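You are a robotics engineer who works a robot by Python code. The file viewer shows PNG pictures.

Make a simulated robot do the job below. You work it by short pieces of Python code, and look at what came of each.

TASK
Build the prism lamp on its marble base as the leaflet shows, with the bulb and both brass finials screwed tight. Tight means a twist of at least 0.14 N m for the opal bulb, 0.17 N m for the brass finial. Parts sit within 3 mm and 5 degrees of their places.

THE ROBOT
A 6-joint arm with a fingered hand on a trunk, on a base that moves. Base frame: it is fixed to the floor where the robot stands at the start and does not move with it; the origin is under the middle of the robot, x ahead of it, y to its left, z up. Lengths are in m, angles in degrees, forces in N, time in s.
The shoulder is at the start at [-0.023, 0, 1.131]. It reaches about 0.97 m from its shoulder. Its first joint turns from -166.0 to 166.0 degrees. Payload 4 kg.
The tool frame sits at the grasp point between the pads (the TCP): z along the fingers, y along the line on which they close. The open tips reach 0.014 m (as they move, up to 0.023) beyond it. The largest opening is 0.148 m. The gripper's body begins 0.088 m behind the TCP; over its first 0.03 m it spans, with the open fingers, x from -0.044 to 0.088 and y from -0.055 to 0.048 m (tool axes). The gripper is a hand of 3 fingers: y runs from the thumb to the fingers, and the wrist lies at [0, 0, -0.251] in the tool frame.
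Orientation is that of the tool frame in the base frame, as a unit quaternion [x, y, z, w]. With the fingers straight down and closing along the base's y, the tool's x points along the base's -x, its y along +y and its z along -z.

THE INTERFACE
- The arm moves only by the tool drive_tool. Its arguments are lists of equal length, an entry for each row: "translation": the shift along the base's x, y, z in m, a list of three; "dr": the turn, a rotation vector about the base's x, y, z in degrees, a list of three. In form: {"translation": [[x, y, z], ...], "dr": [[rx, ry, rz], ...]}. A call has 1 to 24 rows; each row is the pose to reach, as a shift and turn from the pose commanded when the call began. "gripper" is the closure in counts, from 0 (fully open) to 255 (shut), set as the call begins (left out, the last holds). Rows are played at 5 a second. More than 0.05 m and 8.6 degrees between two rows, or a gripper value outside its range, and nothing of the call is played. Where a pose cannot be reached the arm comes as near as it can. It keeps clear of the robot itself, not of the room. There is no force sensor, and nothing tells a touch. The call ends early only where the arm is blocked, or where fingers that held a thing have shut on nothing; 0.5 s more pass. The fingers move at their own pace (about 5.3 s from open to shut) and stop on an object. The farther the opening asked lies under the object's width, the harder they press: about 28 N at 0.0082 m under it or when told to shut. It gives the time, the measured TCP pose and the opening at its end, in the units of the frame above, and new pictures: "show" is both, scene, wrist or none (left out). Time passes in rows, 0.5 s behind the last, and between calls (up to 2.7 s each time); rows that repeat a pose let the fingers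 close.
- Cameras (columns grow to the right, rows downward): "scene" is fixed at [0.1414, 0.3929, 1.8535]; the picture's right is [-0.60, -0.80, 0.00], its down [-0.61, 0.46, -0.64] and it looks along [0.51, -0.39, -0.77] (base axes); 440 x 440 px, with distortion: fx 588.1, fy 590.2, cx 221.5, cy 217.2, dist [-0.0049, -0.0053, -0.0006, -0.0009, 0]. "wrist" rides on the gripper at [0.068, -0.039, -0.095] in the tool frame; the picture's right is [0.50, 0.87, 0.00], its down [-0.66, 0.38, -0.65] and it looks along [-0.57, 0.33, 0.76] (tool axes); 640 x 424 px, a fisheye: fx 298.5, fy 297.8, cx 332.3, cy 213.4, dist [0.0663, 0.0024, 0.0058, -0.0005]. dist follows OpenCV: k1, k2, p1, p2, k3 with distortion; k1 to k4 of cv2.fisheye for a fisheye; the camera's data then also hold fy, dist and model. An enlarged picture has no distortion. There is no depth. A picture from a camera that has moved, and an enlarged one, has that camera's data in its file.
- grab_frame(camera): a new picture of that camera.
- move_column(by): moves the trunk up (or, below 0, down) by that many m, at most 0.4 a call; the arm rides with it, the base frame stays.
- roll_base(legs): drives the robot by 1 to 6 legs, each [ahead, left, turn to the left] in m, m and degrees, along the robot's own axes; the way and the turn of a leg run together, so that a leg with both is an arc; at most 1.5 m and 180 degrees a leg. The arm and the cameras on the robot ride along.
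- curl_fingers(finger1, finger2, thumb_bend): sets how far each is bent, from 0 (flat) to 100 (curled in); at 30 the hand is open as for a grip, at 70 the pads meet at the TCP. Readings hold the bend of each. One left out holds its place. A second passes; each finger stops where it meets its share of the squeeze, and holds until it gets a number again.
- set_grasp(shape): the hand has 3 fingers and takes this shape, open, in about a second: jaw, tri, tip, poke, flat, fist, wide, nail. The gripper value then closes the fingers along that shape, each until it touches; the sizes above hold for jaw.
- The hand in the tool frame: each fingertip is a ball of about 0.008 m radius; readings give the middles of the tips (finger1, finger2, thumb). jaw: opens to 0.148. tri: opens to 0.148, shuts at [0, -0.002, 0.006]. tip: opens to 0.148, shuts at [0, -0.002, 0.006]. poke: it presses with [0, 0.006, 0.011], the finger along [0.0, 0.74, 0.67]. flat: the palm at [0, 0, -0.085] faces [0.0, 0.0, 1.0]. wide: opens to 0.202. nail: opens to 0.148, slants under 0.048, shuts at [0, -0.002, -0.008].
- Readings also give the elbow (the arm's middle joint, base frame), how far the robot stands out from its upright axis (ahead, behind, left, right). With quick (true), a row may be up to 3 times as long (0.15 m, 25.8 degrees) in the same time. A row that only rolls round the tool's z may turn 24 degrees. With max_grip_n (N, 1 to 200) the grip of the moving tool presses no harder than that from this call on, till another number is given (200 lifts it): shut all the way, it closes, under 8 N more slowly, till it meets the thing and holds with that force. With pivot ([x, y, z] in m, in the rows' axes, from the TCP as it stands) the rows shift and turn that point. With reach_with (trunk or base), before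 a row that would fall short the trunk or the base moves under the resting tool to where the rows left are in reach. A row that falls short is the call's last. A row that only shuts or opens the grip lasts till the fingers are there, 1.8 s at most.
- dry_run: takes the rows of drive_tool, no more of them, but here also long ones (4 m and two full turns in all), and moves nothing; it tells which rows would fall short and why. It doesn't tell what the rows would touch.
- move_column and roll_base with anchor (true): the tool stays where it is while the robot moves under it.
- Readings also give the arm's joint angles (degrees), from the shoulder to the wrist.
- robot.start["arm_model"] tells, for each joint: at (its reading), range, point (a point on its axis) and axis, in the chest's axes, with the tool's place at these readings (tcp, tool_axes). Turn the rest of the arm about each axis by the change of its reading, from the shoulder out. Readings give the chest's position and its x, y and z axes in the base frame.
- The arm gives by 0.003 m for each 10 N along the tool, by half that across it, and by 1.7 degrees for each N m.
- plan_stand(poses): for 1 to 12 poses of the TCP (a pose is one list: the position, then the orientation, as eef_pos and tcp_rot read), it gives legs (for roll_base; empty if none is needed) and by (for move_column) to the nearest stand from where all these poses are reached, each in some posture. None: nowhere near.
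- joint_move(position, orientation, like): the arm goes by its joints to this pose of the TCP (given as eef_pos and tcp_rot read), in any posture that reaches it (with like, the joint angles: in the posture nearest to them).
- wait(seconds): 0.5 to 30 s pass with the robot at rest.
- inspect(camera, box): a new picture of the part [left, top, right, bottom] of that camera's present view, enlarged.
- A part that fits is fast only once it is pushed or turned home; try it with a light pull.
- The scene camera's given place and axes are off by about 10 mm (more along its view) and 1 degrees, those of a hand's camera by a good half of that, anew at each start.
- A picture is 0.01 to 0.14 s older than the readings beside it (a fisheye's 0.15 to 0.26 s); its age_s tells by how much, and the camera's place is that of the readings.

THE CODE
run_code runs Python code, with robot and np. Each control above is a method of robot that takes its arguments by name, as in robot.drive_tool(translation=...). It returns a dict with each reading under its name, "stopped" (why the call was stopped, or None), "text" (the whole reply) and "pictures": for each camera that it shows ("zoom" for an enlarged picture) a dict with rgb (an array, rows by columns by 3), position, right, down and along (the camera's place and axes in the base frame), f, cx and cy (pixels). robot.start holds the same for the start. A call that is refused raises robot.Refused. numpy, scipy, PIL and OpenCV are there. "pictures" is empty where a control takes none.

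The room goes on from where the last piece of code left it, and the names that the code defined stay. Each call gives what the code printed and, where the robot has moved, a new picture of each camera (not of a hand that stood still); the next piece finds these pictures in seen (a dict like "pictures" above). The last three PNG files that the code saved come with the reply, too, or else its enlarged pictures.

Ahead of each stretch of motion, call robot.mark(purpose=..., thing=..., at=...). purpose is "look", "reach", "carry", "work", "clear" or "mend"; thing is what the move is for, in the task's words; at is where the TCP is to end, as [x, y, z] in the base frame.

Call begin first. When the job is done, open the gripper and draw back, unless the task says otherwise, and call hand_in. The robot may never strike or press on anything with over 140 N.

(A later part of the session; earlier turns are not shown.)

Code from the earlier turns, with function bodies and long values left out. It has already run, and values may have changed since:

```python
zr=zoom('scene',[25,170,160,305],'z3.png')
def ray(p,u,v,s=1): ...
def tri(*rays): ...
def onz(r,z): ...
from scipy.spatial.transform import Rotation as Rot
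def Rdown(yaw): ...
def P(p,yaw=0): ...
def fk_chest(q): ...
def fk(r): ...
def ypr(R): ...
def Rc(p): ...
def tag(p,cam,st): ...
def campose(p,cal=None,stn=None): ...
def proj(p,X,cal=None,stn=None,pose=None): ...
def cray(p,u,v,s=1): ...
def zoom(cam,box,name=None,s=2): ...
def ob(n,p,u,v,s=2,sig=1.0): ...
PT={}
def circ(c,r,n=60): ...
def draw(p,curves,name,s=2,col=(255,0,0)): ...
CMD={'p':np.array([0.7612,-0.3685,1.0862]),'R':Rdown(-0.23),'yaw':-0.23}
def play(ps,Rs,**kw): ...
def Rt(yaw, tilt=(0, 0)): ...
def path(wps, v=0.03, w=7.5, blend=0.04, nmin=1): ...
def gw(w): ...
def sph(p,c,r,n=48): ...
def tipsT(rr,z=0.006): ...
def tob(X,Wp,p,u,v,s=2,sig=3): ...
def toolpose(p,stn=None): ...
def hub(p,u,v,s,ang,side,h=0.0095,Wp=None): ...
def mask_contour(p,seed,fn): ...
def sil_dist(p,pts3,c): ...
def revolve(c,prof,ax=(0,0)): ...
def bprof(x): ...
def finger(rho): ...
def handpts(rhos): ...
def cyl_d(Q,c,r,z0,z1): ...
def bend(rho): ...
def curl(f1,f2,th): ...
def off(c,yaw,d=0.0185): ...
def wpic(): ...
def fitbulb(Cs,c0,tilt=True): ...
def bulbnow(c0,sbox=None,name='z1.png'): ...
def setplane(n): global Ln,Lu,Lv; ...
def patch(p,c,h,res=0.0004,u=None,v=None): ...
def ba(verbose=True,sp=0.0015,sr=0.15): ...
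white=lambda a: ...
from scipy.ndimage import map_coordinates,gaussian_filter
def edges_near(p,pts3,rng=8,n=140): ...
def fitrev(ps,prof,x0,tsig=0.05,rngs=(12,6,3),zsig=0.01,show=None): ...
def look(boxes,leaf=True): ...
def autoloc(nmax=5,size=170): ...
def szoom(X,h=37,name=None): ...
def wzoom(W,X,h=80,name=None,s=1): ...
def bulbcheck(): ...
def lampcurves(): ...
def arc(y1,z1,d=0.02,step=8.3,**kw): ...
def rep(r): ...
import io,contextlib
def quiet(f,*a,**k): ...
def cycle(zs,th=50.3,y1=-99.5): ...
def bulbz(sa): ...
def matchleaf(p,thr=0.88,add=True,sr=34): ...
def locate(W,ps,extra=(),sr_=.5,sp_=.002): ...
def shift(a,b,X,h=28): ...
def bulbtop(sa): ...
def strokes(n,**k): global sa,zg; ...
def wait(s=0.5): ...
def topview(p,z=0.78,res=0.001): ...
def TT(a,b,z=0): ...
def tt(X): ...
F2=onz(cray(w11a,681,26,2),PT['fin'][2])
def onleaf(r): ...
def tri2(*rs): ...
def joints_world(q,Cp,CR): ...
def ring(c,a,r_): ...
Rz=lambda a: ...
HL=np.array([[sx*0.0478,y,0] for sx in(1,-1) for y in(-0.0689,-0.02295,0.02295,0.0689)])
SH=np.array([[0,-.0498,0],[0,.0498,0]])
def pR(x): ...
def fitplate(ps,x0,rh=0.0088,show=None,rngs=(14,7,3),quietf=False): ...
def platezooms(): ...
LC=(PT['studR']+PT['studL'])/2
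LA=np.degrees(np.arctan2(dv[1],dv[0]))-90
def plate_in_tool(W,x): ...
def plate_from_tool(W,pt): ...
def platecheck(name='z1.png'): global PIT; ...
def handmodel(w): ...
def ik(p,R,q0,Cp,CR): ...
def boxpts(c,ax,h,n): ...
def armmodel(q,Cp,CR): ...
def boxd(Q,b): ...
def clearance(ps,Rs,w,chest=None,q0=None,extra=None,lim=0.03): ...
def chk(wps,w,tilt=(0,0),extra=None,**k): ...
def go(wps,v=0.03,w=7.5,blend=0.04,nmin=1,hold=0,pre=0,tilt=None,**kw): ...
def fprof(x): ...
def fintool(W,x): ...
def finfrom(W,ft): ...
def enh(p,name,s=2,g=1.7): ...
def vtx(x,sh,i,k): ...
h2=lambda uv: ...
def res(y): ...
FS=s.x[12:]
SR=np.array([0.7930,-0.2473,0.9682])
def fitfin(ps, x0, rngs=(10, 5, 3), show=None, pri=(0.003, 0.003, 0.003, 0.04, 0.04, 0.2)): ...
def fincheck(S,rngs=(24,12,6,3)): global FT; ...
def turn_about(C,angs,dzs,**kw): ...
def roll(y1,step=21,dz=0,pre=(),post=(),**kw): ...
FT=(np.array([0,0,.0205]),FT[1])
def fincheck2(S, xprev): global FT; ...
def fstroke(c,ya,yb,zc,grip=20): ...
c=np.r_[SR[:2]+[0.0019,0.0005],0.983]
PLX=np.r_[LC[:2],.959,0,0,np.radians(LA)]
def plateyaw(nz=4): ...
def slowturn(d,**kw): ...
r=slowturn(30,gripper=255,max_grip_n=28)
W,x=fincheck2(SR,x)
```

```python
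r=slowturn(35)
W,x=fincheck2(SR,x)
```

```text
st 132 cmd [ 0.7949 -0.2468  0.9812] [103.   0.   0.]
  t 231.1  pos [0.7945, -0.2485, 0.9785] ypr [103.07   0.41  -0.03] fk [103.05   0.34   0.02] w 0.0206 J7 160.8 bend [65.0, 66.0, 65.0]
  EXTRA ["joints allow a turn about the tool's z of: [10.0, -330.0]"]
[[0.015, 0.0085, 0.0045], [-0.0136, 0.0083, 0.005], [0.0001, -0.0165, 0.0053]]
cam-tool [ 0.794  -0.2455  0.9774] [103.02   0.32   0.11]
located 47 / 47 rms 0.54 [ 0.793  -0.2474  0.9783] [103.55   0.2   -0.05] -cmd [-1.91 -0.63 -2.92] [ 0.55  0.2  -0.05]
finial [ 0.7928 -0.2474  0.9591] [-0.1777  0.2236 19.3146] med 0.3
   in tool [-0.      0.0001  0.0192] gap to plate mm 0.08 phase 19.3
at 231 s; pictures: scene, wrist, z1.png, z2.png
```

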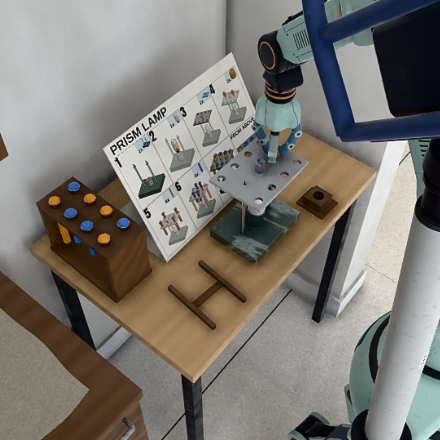

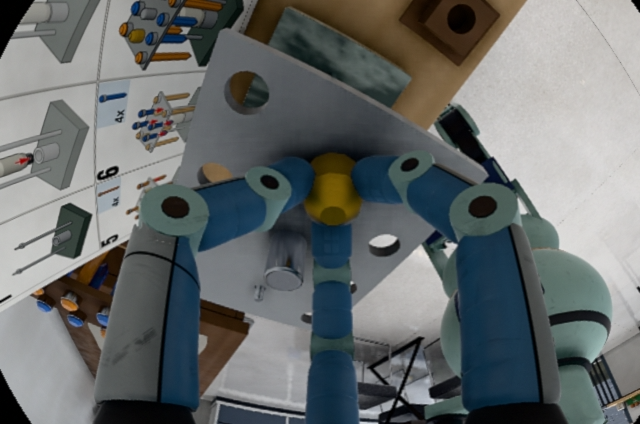

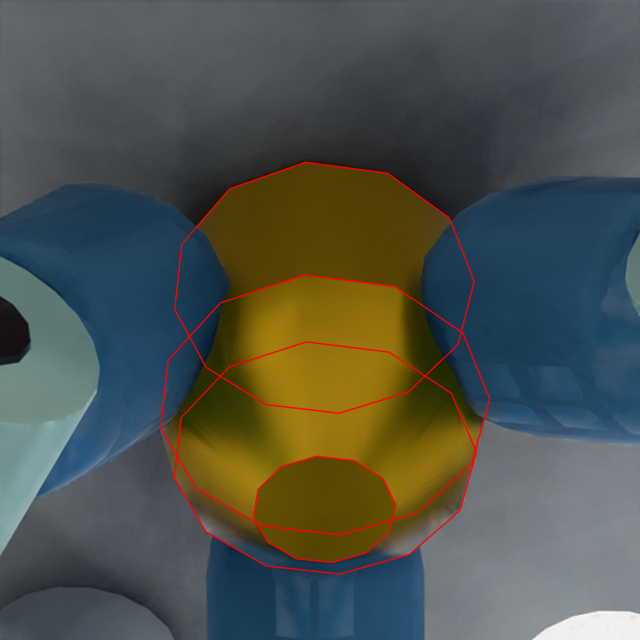

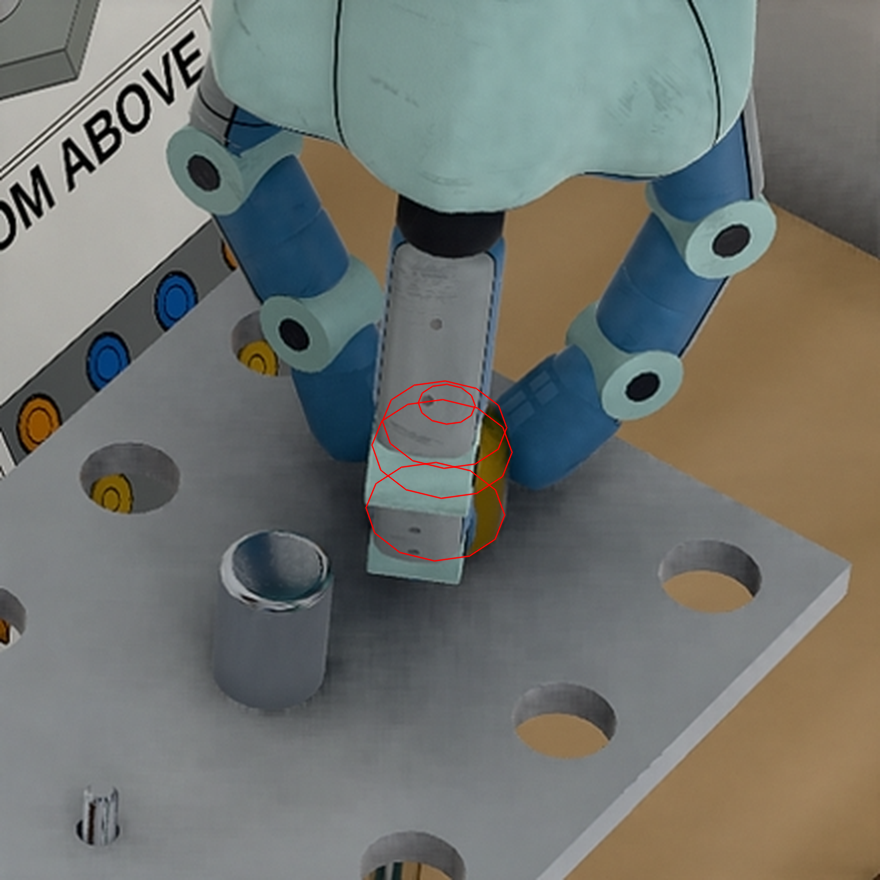

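```python
up=np.r_[c[:2],0.9885];dn=np.r_[c[:2],0.9795]
quiet(roll,48,step=23,pre=[CMD['p'].copy(),up],post=[dn],gripper=gw(0.032))
def slowturn(d,pre=0,**kw):
    y0=CMD['yaw'];n=int(np.ceil(d/7));wt=np.r_[.6,np.ones(n-1),.5,.15,0];ys=np.r_[[y0]*pre,y0-d*np.cumsum(wt)/wt.sum()];p=CMD['p'].copy()
    r=play([p]*len(ys),[Rdown(y) for y in ys],**kw);CMD['yaw']=ys[-1];t=np.array(r['fingertips']);print(r['fingertips'],'side deg',np.round((np.degrees(np.arctan2(t[:,1],t[:,0]))-[30,150,-90]),1));return r
r=slowturn(65,pre=1,gripper=255,max_grip_n=26)
W,x=fincheck2(SR,x)
```

```text
st 134 cmd [ 0.7949 -0.2468  0.9795] [-17.   0.   0.]
  t 240.3  pos [0.7948, -0.2474, 0.9773] ypr [-16.8   -0.34   0.05] fk [-16.73  -0.35  -0.01] w 0.0192 J7 -79.5 bend [65.0, 66.0, 65.0]
  EXTRA ["joints allow a turn about the tool's z of: [250.0, -90.0]"]
[[0.0155, 0.0076, 0.0048], [-0.0134, 0.0079, 0.0052], [-0.0002, -0.0162, 0.0057]] side deg [-3.9 -0.5 -0.7]
cam-tool [ 0.795  -0.2472  0.9768] [-16.77  -0.38   0.05]
located 17 / 17 rms 0.38 [ 0.793  -0.2475  0.977 ] [-16.78  -0.38   0.03] -cmd [-1.88 -0.7  -2.45] [ 0.22 -0.38  0.03]
finial [ 0.7931 -0.2475  0.9587] [ 0.2725 -0.0963 16.4013] med 0.27
   in tool [0.0001 0.     0.0183] gap to plate mm -0.26 phase 16.4
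at 240 s; pictures: scene, wrist, z1.png, z2.png
```

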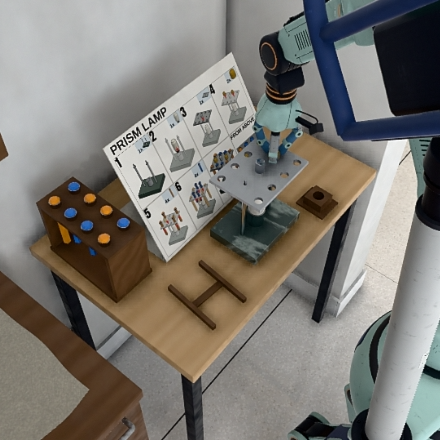

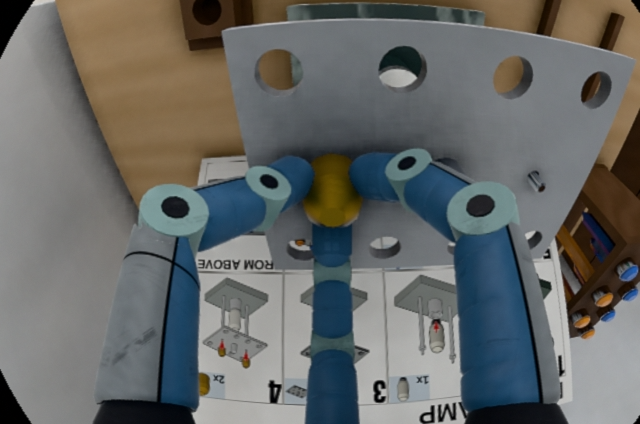

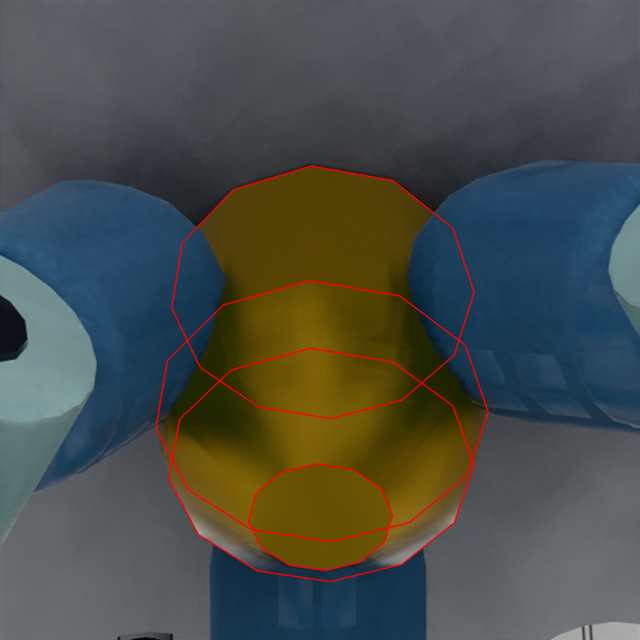

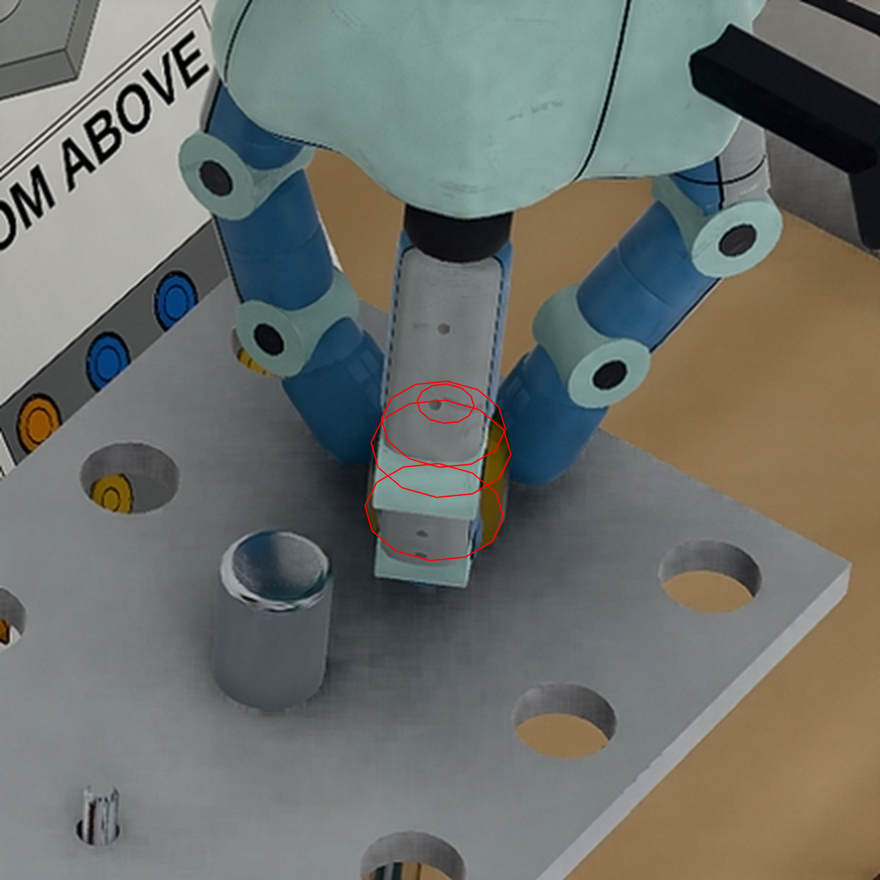

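```python
r=slowturn(11)
W,x=fincheck2(SR,x)
```

```text
st 135 cmd [ 0.7949 -0.2468  0.9795] [-28.   0.   0.]
  t 241.4  pos [0.7944, -0.2476, 0.9771] ypr [-27.88  -0.14  -0.08] fk [-28.    -0.16  -0.1 ] w 0.0193 J7 -68.4 bend [66.0, 66.0, 65.0]
  EXTRA ["joints allow a turn about the tool's z of: [240.0, -100.0]"]
[[0.0155, 0.0076, 0.0048], [-0.015, 0.0081, 0.0051], [-0.0002, -0.0162, 0.0057]] side deg [-3.9  1.6 -0.7]
cam-tool [ 0.7947 -0.249   0.9764] [-27.89  -0.1   -0.13]
located 19 / 19 rms 0.41 [ 0.7926 -0.2474  0.977 ] [-27.16  -0.14  -0.05] -cmd [-2.32 -0.61 -2.54] [ 0.84 -0.14 -0.05]
finial [ 0.7929 -0.2474  0.9589] [ 0.2401 -0.1283  5.4992] med 0.31
   in tool [-0.0002  0.0002  0.0181] gap to plate mm -0.15 phase 5.5
at 241 s; pictures: scene, wrist, z1.png, z2.png
```

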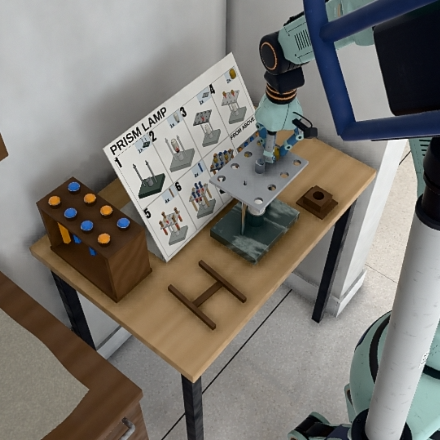

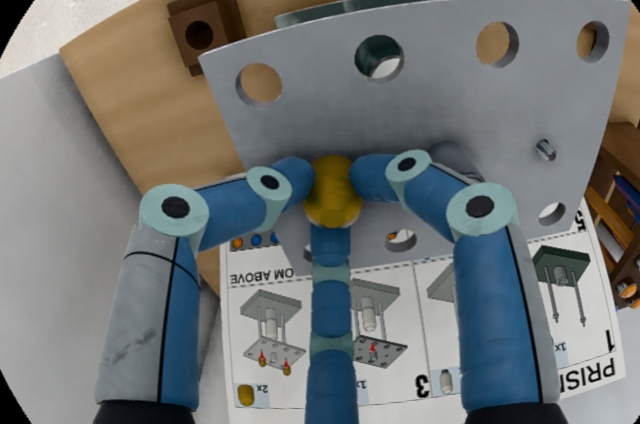

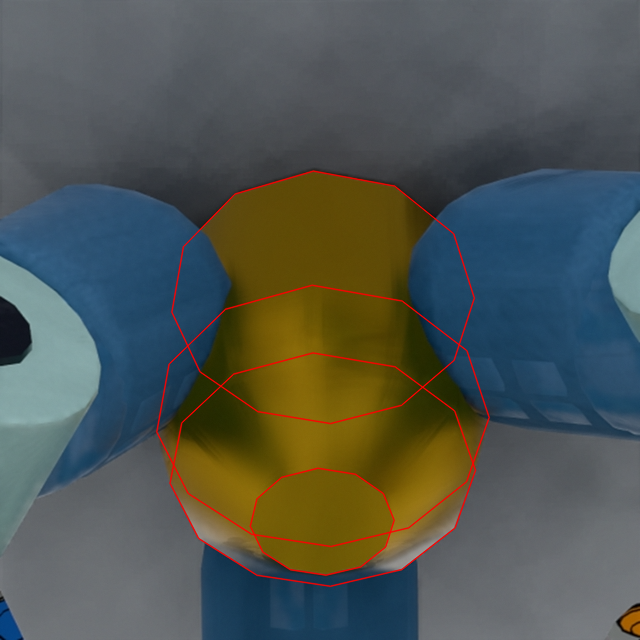

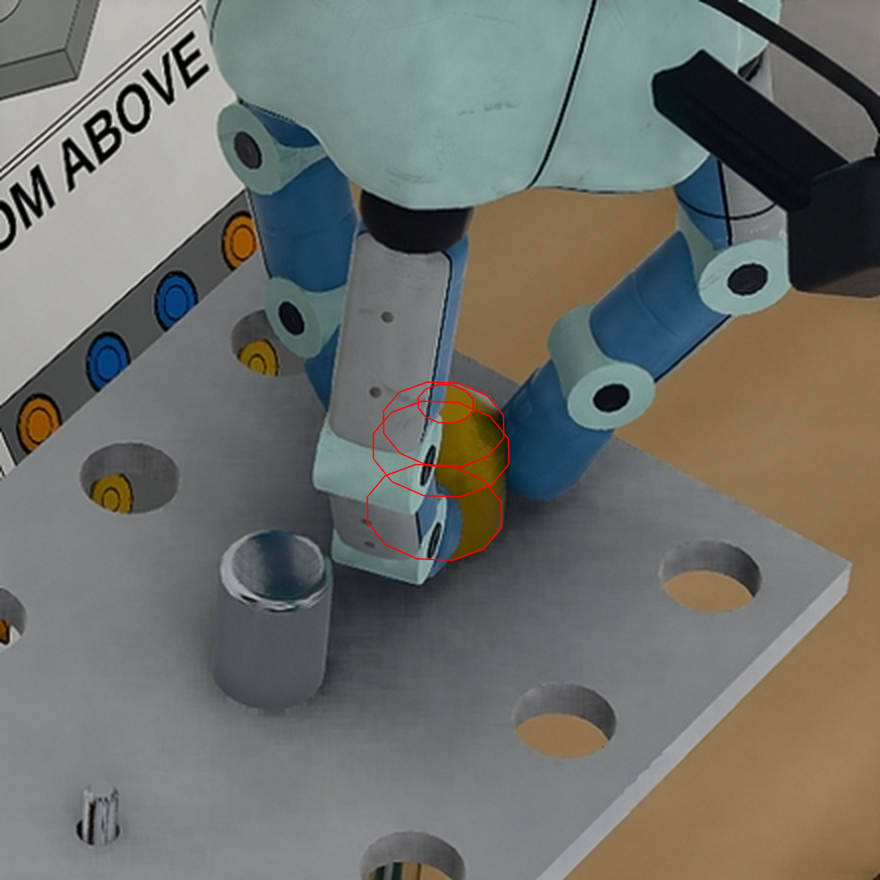

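```python
quiet(roll,51,step=23,pre=[CMD['p'].copy()],gripper=gw(0.030))
r=slowturn(77,pre=1,gripper=255,max_grip_n=26)
W,x=fincheck2(SR,x)
```

```text
st 137 cmd [ 0.7949 -0.2468  0.9795] [-26.   0.   0.]
  t 248.5  pos [0.7943, -0.2482, 0.9772] ypr [-25.88   0.03   0.11] fk [-25.99  -0.04   0.1 ] w 0.022 J7 -70.1 bend [65.0, 66.0, 64.0]
  EXTRA ["joints allow a turn about the tool's z of: [240.0, -100.0]"]
[[0.0153, 0.0102, 0.0046], [-0.0144, 0.0079, 0.0052], [0.0007, -0.0166, 0.005]] side deg [3.7 1.3 2.4]
cam-tool [ 0.7943 -0.2476  0.977 ] [-25.91   0.09   0.14]
located 17 / 17 rms 0.41 [ 0.7931 -0.2474  0.9771] [-25.98  -0.01   0.2 ] -cmd [-1.77 -0.62 -2.38] [ 0.02 -0.01  0.2 ]
finial [ 0.7929 -0.2473  0.9586] [ 0.1518 -0.1163 15.8648] med 0.37
   in tool [0.0003 0.     0.0185] gap to plate mm -0.39 phase 15.9
at 249 s; pictures: scene, wrist, z1.png, z2.png
```

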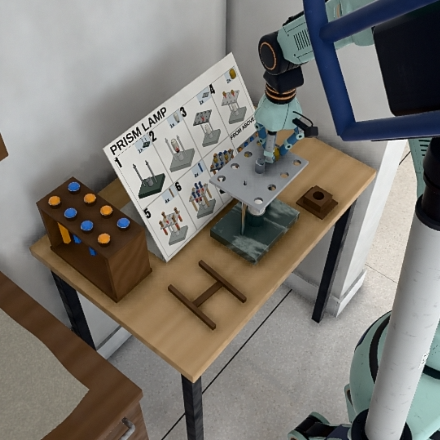

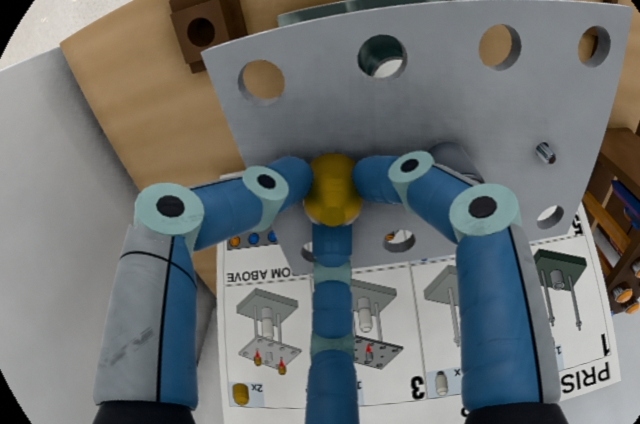

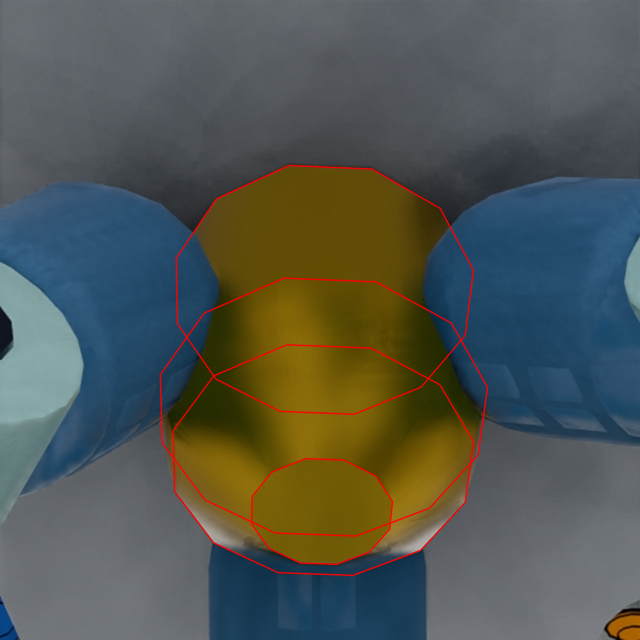

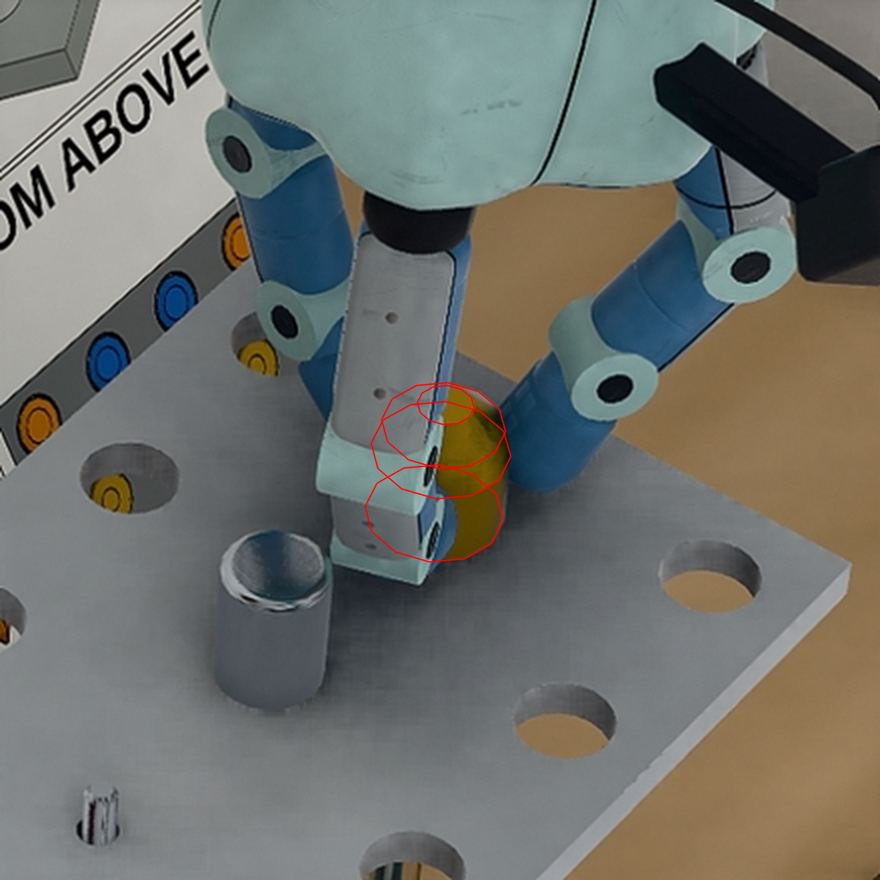

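```python
def platefit(W):
    H=pR(PLX).apply(HL)+PLX[:3];uv=proj(W,H);vis=[i for i in range(8) if 25<uv[i,0]<615 and 25<uv[i,1]<260]
    return fitplate([wzoom(W,H[i],50) for i in vis],PLX,rh=.00905,rngs=(20,10,5,3))
xp=platefit(W);print('gap',x[2]-(pR(xp).apply(SH[0])+xp[:3])[2])
s_=szoom(SR+[0,0,-.002],14);enh(s_,'z1.png',2,1.5)
```

```text
plate [ 0.7808 -0.1984  0.9582] lean/yaw [-0.2096  0.006  14.4258] dr 0.07 n 221 med 0.4
gap 0.00031810862944936513
at 249 s; pictures: z1.png
```

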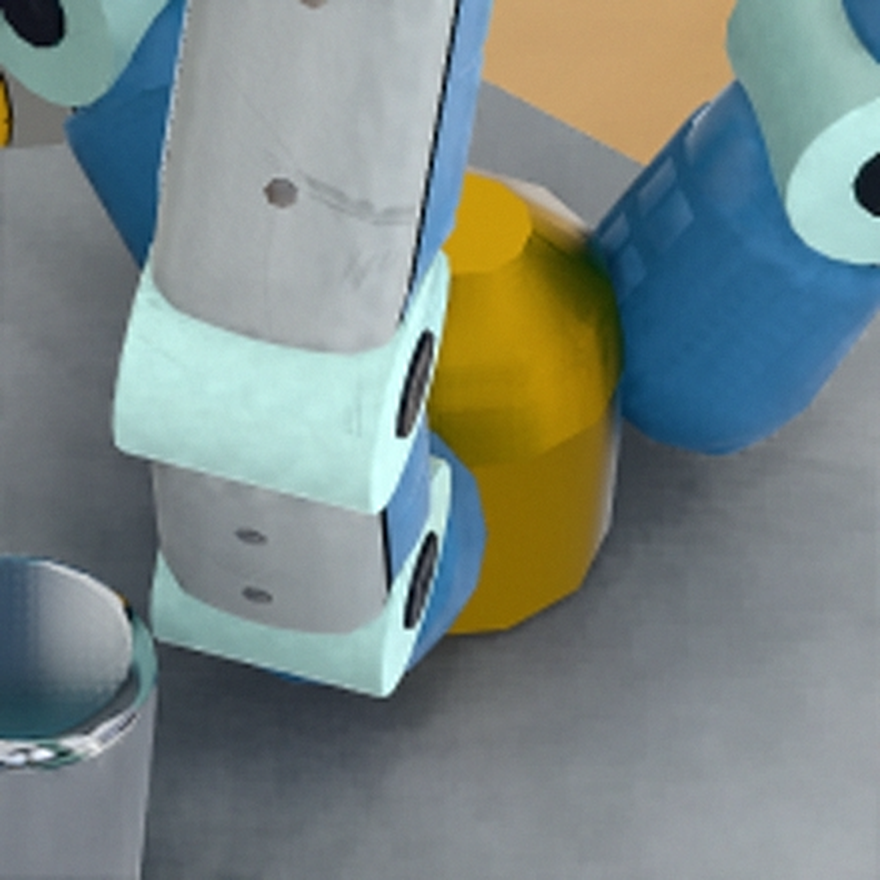

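```python
PLX=np.r_[0.7807,-0.1988,.9583,0,0,np.radians(LA)]
for i in range(3):
    ph=np.degrees(x[5])
    quiet(roll,51,step=23,pre=[CMD['p'].copy()],gripper=gw(0.030))
    r=slowturn(77,pre=1,gripper=255,max_grip_n=26)
    W,x=fincheck2(SR,x);lag=(np.degrees(x[5])-(ph-77)+15)%30-15
    t=np.array(r['fingertips']);side=np.degrees(np.arctan2(t[:,1],t[:,0]))-[30,150,-90];print('lag',lag)
    if abs(lag)>4 or side[:2].mean()<-4: break
```

```text
st 139 cmd [ 0.7949 -0.2468  0.9795] [-26.   0.   0.]
  t 254.6  pos [0.7936, -0.2487, 0.9773] ypr [-25.88   0.05   0.22] fk [-25.98   0.17   0.28] w 0.0208 J7 -69.8 bend [66.0, 66.0, 65.0]
  EXTRA ["joints allow a turn about the tool's z of: [240.0, -100.0]"]
[[0.0148, 0.0083, 0.0044], [-0.0147, 0.0075, 0.0049], [-0.0003, -0.0162, 0.0047]] side deg [-0.7  3.  -1.1]
cam-tool [ 0.7926 -0.2473  0.9752] [-26.08   0.14   0.29]
located 18 / 18 rms 0.92 [ 0.792  -0.2473  0.976 ] [-25.39   0.11   0.15] -cmd [-2.89 -0.53 -3.46] [0.61 0.11 0.15]
finial [ 0.7931 -0.2476  0.9578] [ 0.1032 -0.0813 29.0217] med 0.33
   in tool [-0.0011  0.0003  0.0182] gap to plate mm -1.2 phase 29.0
lag 0.15694375741507827
st 141 cmd [ 0.7949 -0.2468  0.9795] [-26.   0.   0.]
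  t 260.8  pos [0.796, -0.248, 0.9763] ypr [-25.77  -0.05  -0.22] fk [-25.81  -0.08  -0.31] w 0.0209 J7 -70.8 bend [65.0, 67.0, 64.0]
  EXTRA ["joints allow a turn about the tool's z of: [240.0, -100.0]"]
[[0.0164, 0.0066, 0.0043], [-0.0125, 0.01, 0.0041], [0.0004, -0.0172, 0.0054]] side deg [-8.1 -8.7  1.3]
cam-tool [ 0.7938 -0.2474  0.9763] [-25.83  -0.06  -0.27]
located 17 / 17 rms 0.43 [ 0.7942 -0.247   0.9766] [-25.67  -0.13  -0.21] -cmd [-0.72 -0.18 -2.86] [ 0.33 -0.13 -0.21]
finial [ 0.793  -0.2474  0.9579] [ 0.0289 -0.0986 23.1837] med 0.31
   in tool [ 0.0009 -0.0009  0.0187] gap to plate mm -1.08 phase 23.2
lag 11.161933658810256
at 261 s; pictures: scene, wrist, z1.png, z2.png
```

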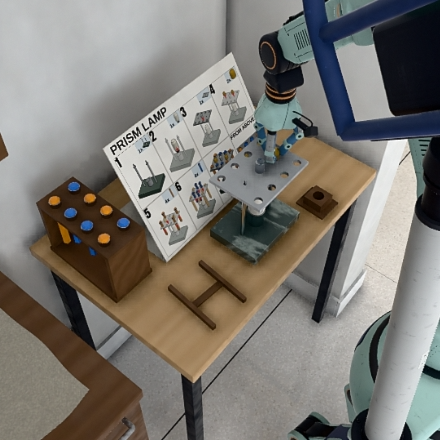

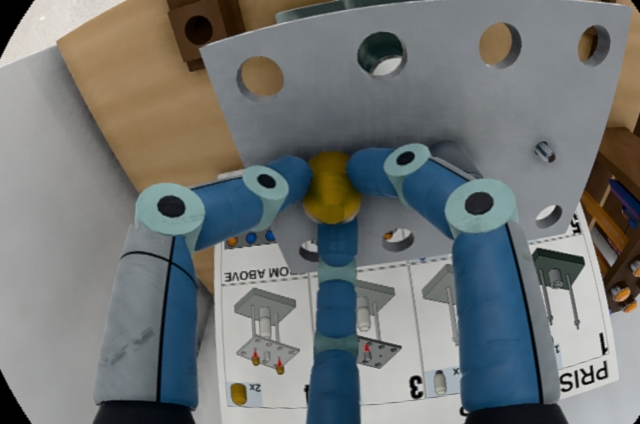

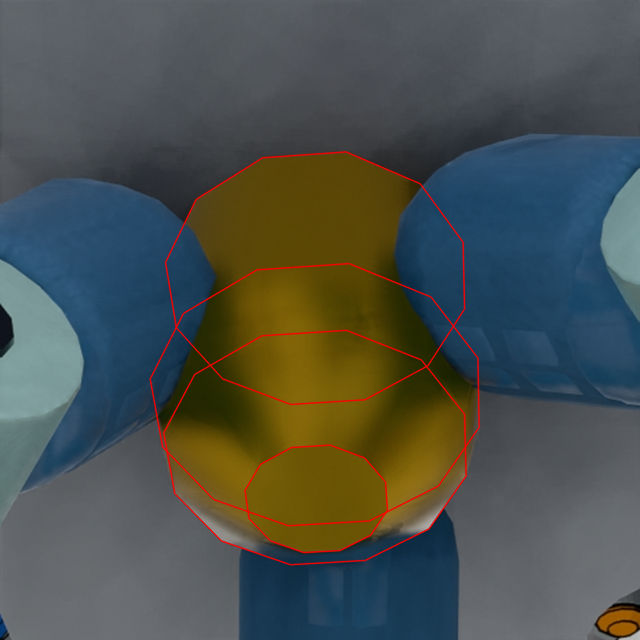

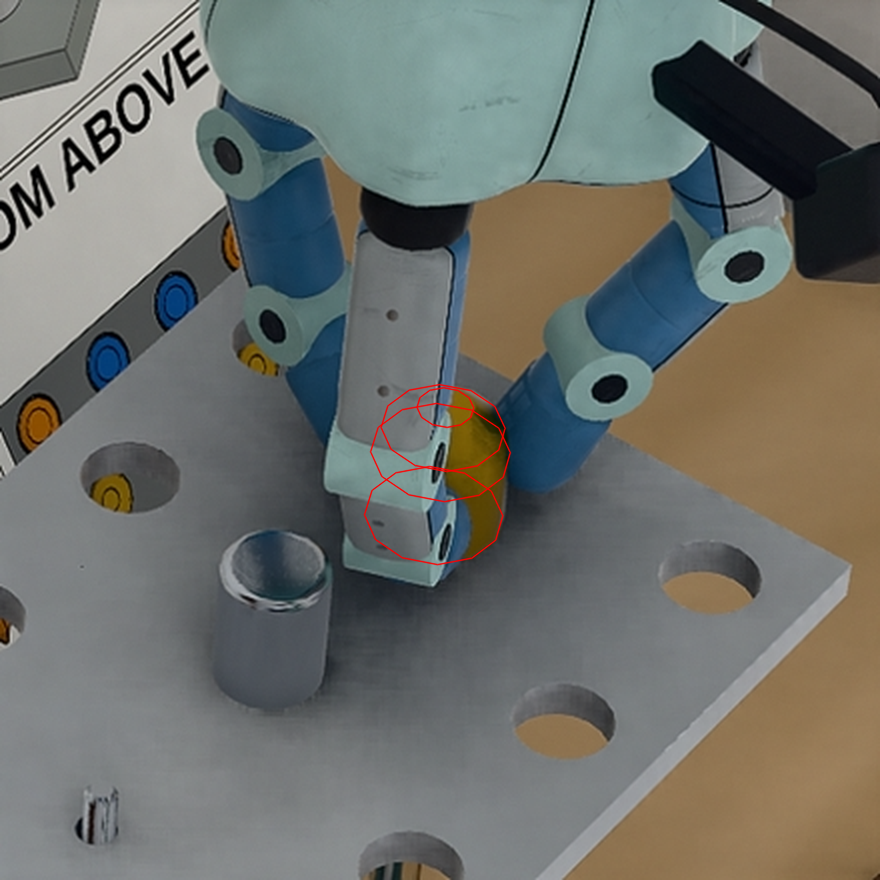

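```python
quiet(roll,30,step=20,pre=[CMD['p'].copy()],gripper=gw(0.030))
r=slowturn(36,pre=1,gripper=255,max_grip_n=40)
W,x=fincheck2(SR,x);yl=ypr(Rot.from_matrix(toolpose(W)[0]))[0];rl=r
robot.mark(purpose='clear',thing='brass finial',at=[SR[0],SR[1],1.06])
r=play([CMD['p']]*2,[CMD['R']]*2,gripper=gw(0.034))
W,x=fincheck2(SR,x);yu=ypr(Rot.from_matrix(toolpose(W)[0]))[0];print('spring-back',yl-yu,'twist',(yl-yu)/1.7,'readings',ypr(fk(rl)[1])[0]-ypr(fk(r)[1])[0])
```

```text
st 143 cmd [ 0.7949 -0.2468  0.9795] [-6.  0.  0.]
  t 266.0  pos [0.7941, -0.2489, 0.9768] ypr [-5.39  0.11 -0.12] fk [-5.23  0.17 -0.04] w 0.0194 J7 -91.2 bend [64.0, 68.0, 64.0]
  EXTRA ["joints allow a turn about the tool's z of: [260.0, -80.0]"]
[[0.0193, 0.0051, 0.006], [-0.0097, 0.0085, 0.0044], [-0.0003, -0.0174, 0.0049]] side deg [-15.2 -11.2  -1. ]
cam-tool [ 0.7941 -0.2494  0.9748] [-5.3   0.12 -0.14]
located 15 / 15 rms 0.36 [ 0.7933 -0.2492  0.9764] [-5.2   0.18 -0.05] -cmd [-1.64 -2.39 -3.11] [ 0.8   0.18 -0.05]
finial [ 0.7934 -0.2475  0.9597] [-4.4485 -2.5808 19.6323] med 0.37
   in tool [-0.0001  0.0017  0.0167] gap to plate mm 0.72 phase 19.6
st 144 cmd [ 0.7949 -0.2468  0.9795] [-6.  0.  0.]
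  t 267.1  pos [0.7934, -0.2488, 0.9805] ypr [-5.73 -0.01 -0.11] fk [-5.69  0.11 -0.11] w 0.0358 J7 -90.7 bend [61.0, 61.0, 60.0]
  EXTRA ["joints allow a turn about the tool's z of: [260.0, -80.0]"]
cam-tool [ 0.7937 -0.2479  0.9782] [-5.69  0.07 -0.1 ]
located 15 / 15 rms 0.32 [ 0.7918 -0.2481  0.9794] [-5.66  0.06 -0.03] -cmd [-3.07 -1.26 -0.07] [ 0.34  0.06 -0.03]
finial [ 0.7872 -0.2503  0.9601] [-1.6902  5.5352  4.4778] med 0.32
   in tool [ 0.0043 -0.0027  0.0193] gap to plate mm 1.14 phase 4.5
spring-back 0.45999999999999996 twist 0.27058823529411763 readings 0.45999999999999996
at 267 s; pictures: scene, wrist, z1.png, z2.png
```

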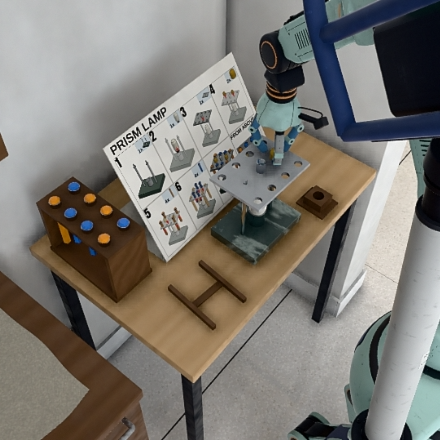

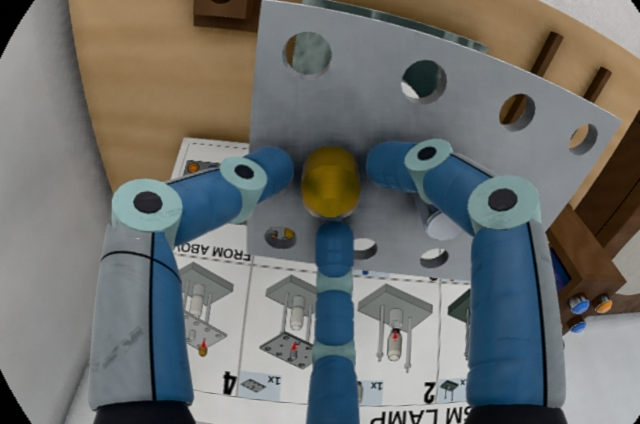

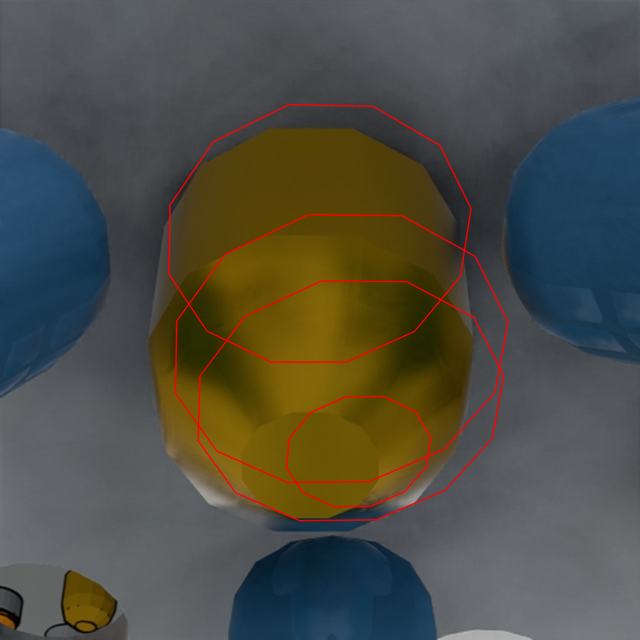

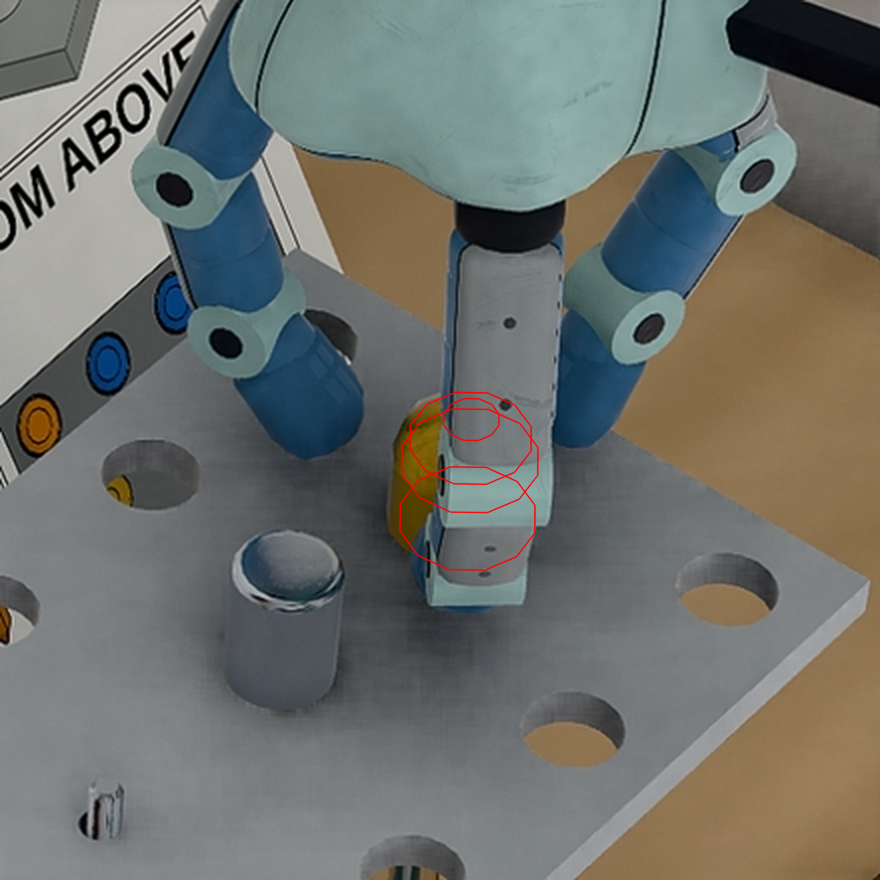

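```python
sq2=zoom('scene',[205,125,320,240]);sq3=zoom('scene',[200,165,310,275])
xs=fitplate([sq2],PLX+[-.001,-.0015,0,0,0,-.025],rh=.00905,rngs=(10,6,3),show=['z1.png'])
PLX=np.r_[xs[:2],.9583,0,0,xs[5]];xp=platefit(W);PLX=xp.copy()
draw(sq3,[np.array([PT[k] for k in('baseBL','baseFL','baseFR','baseBR')])],'z2.png')
x=fitfin([zoom('wrist',[275,125,390,240])],np.r_[pR(xp).apply(SH[0])+xp[:3],0,0,np.radians(8)],(14,8,5,3),show=['z3.png'])
# prism heads in the rack
hp={'b_r0':(639,334),'a_r1':(528,253),'a_r2':(421,175),'b_r3':(317,100),'a_l0':(513,434),'b_l1':(402,351),'b_l2':(295,270),'a_l3':(190,192)}
PR={k:onz(cray(zr,*v,2),0.9395) for k,v in hp.items()}
for k,v in PR.items(): print(k,v,tt(v))
poses=[P([F2[0],F2[1],0.778],60),P([F2[0],F2[1],1.075],60),P([*PR['a_l3'][:2],1.10],0),P([*PR['b_r3'][:2],1.10],0),P([*PR['a_l3'][:2],0.93],0)]+[P([*(pR(xp).apply(HL[i])+xp[:3])[:2],z],0) for i in(0,7,4) for z in(0.97,1.11)]
print(robot.plan_stand(poses=poses)['text'])
for dz in (1.13,1.16): print(robot.plan_stand(poses=poses+[P([*PR['a_l3'][:2],dz],0)])['text'])
```

```text
plate [ 0.7794 -0.2     0.9587] lean/yaw [-0.0929 -0.2724 12.3026] dr 0.01 n 225 med 0.19
plate [ 0.7798 -0.2003  0.9583] lean/yaw [-0.0904 -0.0494 12.2323] dr 0.07 n 211 med 0.4
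finial [ 0.7903 -0.2495  0.958 ] [ 0.1616 -0.0928  8.8211] med 0.23
b_r0 [0.8473 0.0963 0.9395] [ 0.8448 -0.1159  0.9395]
a_r1 [0.8957 0.1074 0.9395] [ 0.8945 -0.1172  0.9395]
a_r2 [0.944  0.1184 0.9395] [ 0.944  -0.1184  0.9395]
b_r3 [0.9921 0.1296 0.9395] [ 0.9934 -0.1194  0.9395]
a_l0 [0.8365 0.1464 0.9395] [ 0.8467 -0.0648  0.9395]
b_l1 [0.8844 0.1576 0.9395] [ 0.8959 -0.0657  0.9395]
b_l2 [0.9325 0.1687 0.9395] [ 0.9453 -0.0669  0.9395]
a_l3 [0.9807 0.1802 0.9395] [ 0.9949 -0.0676  0.9395]
legs: [[0.225, 0.0, 0.0]]
by: -0.1
legs: None
by: None
legs: None
by: None
at 267 s; pictures: scene, wrist, z1.png, z2.png, z3.png
```

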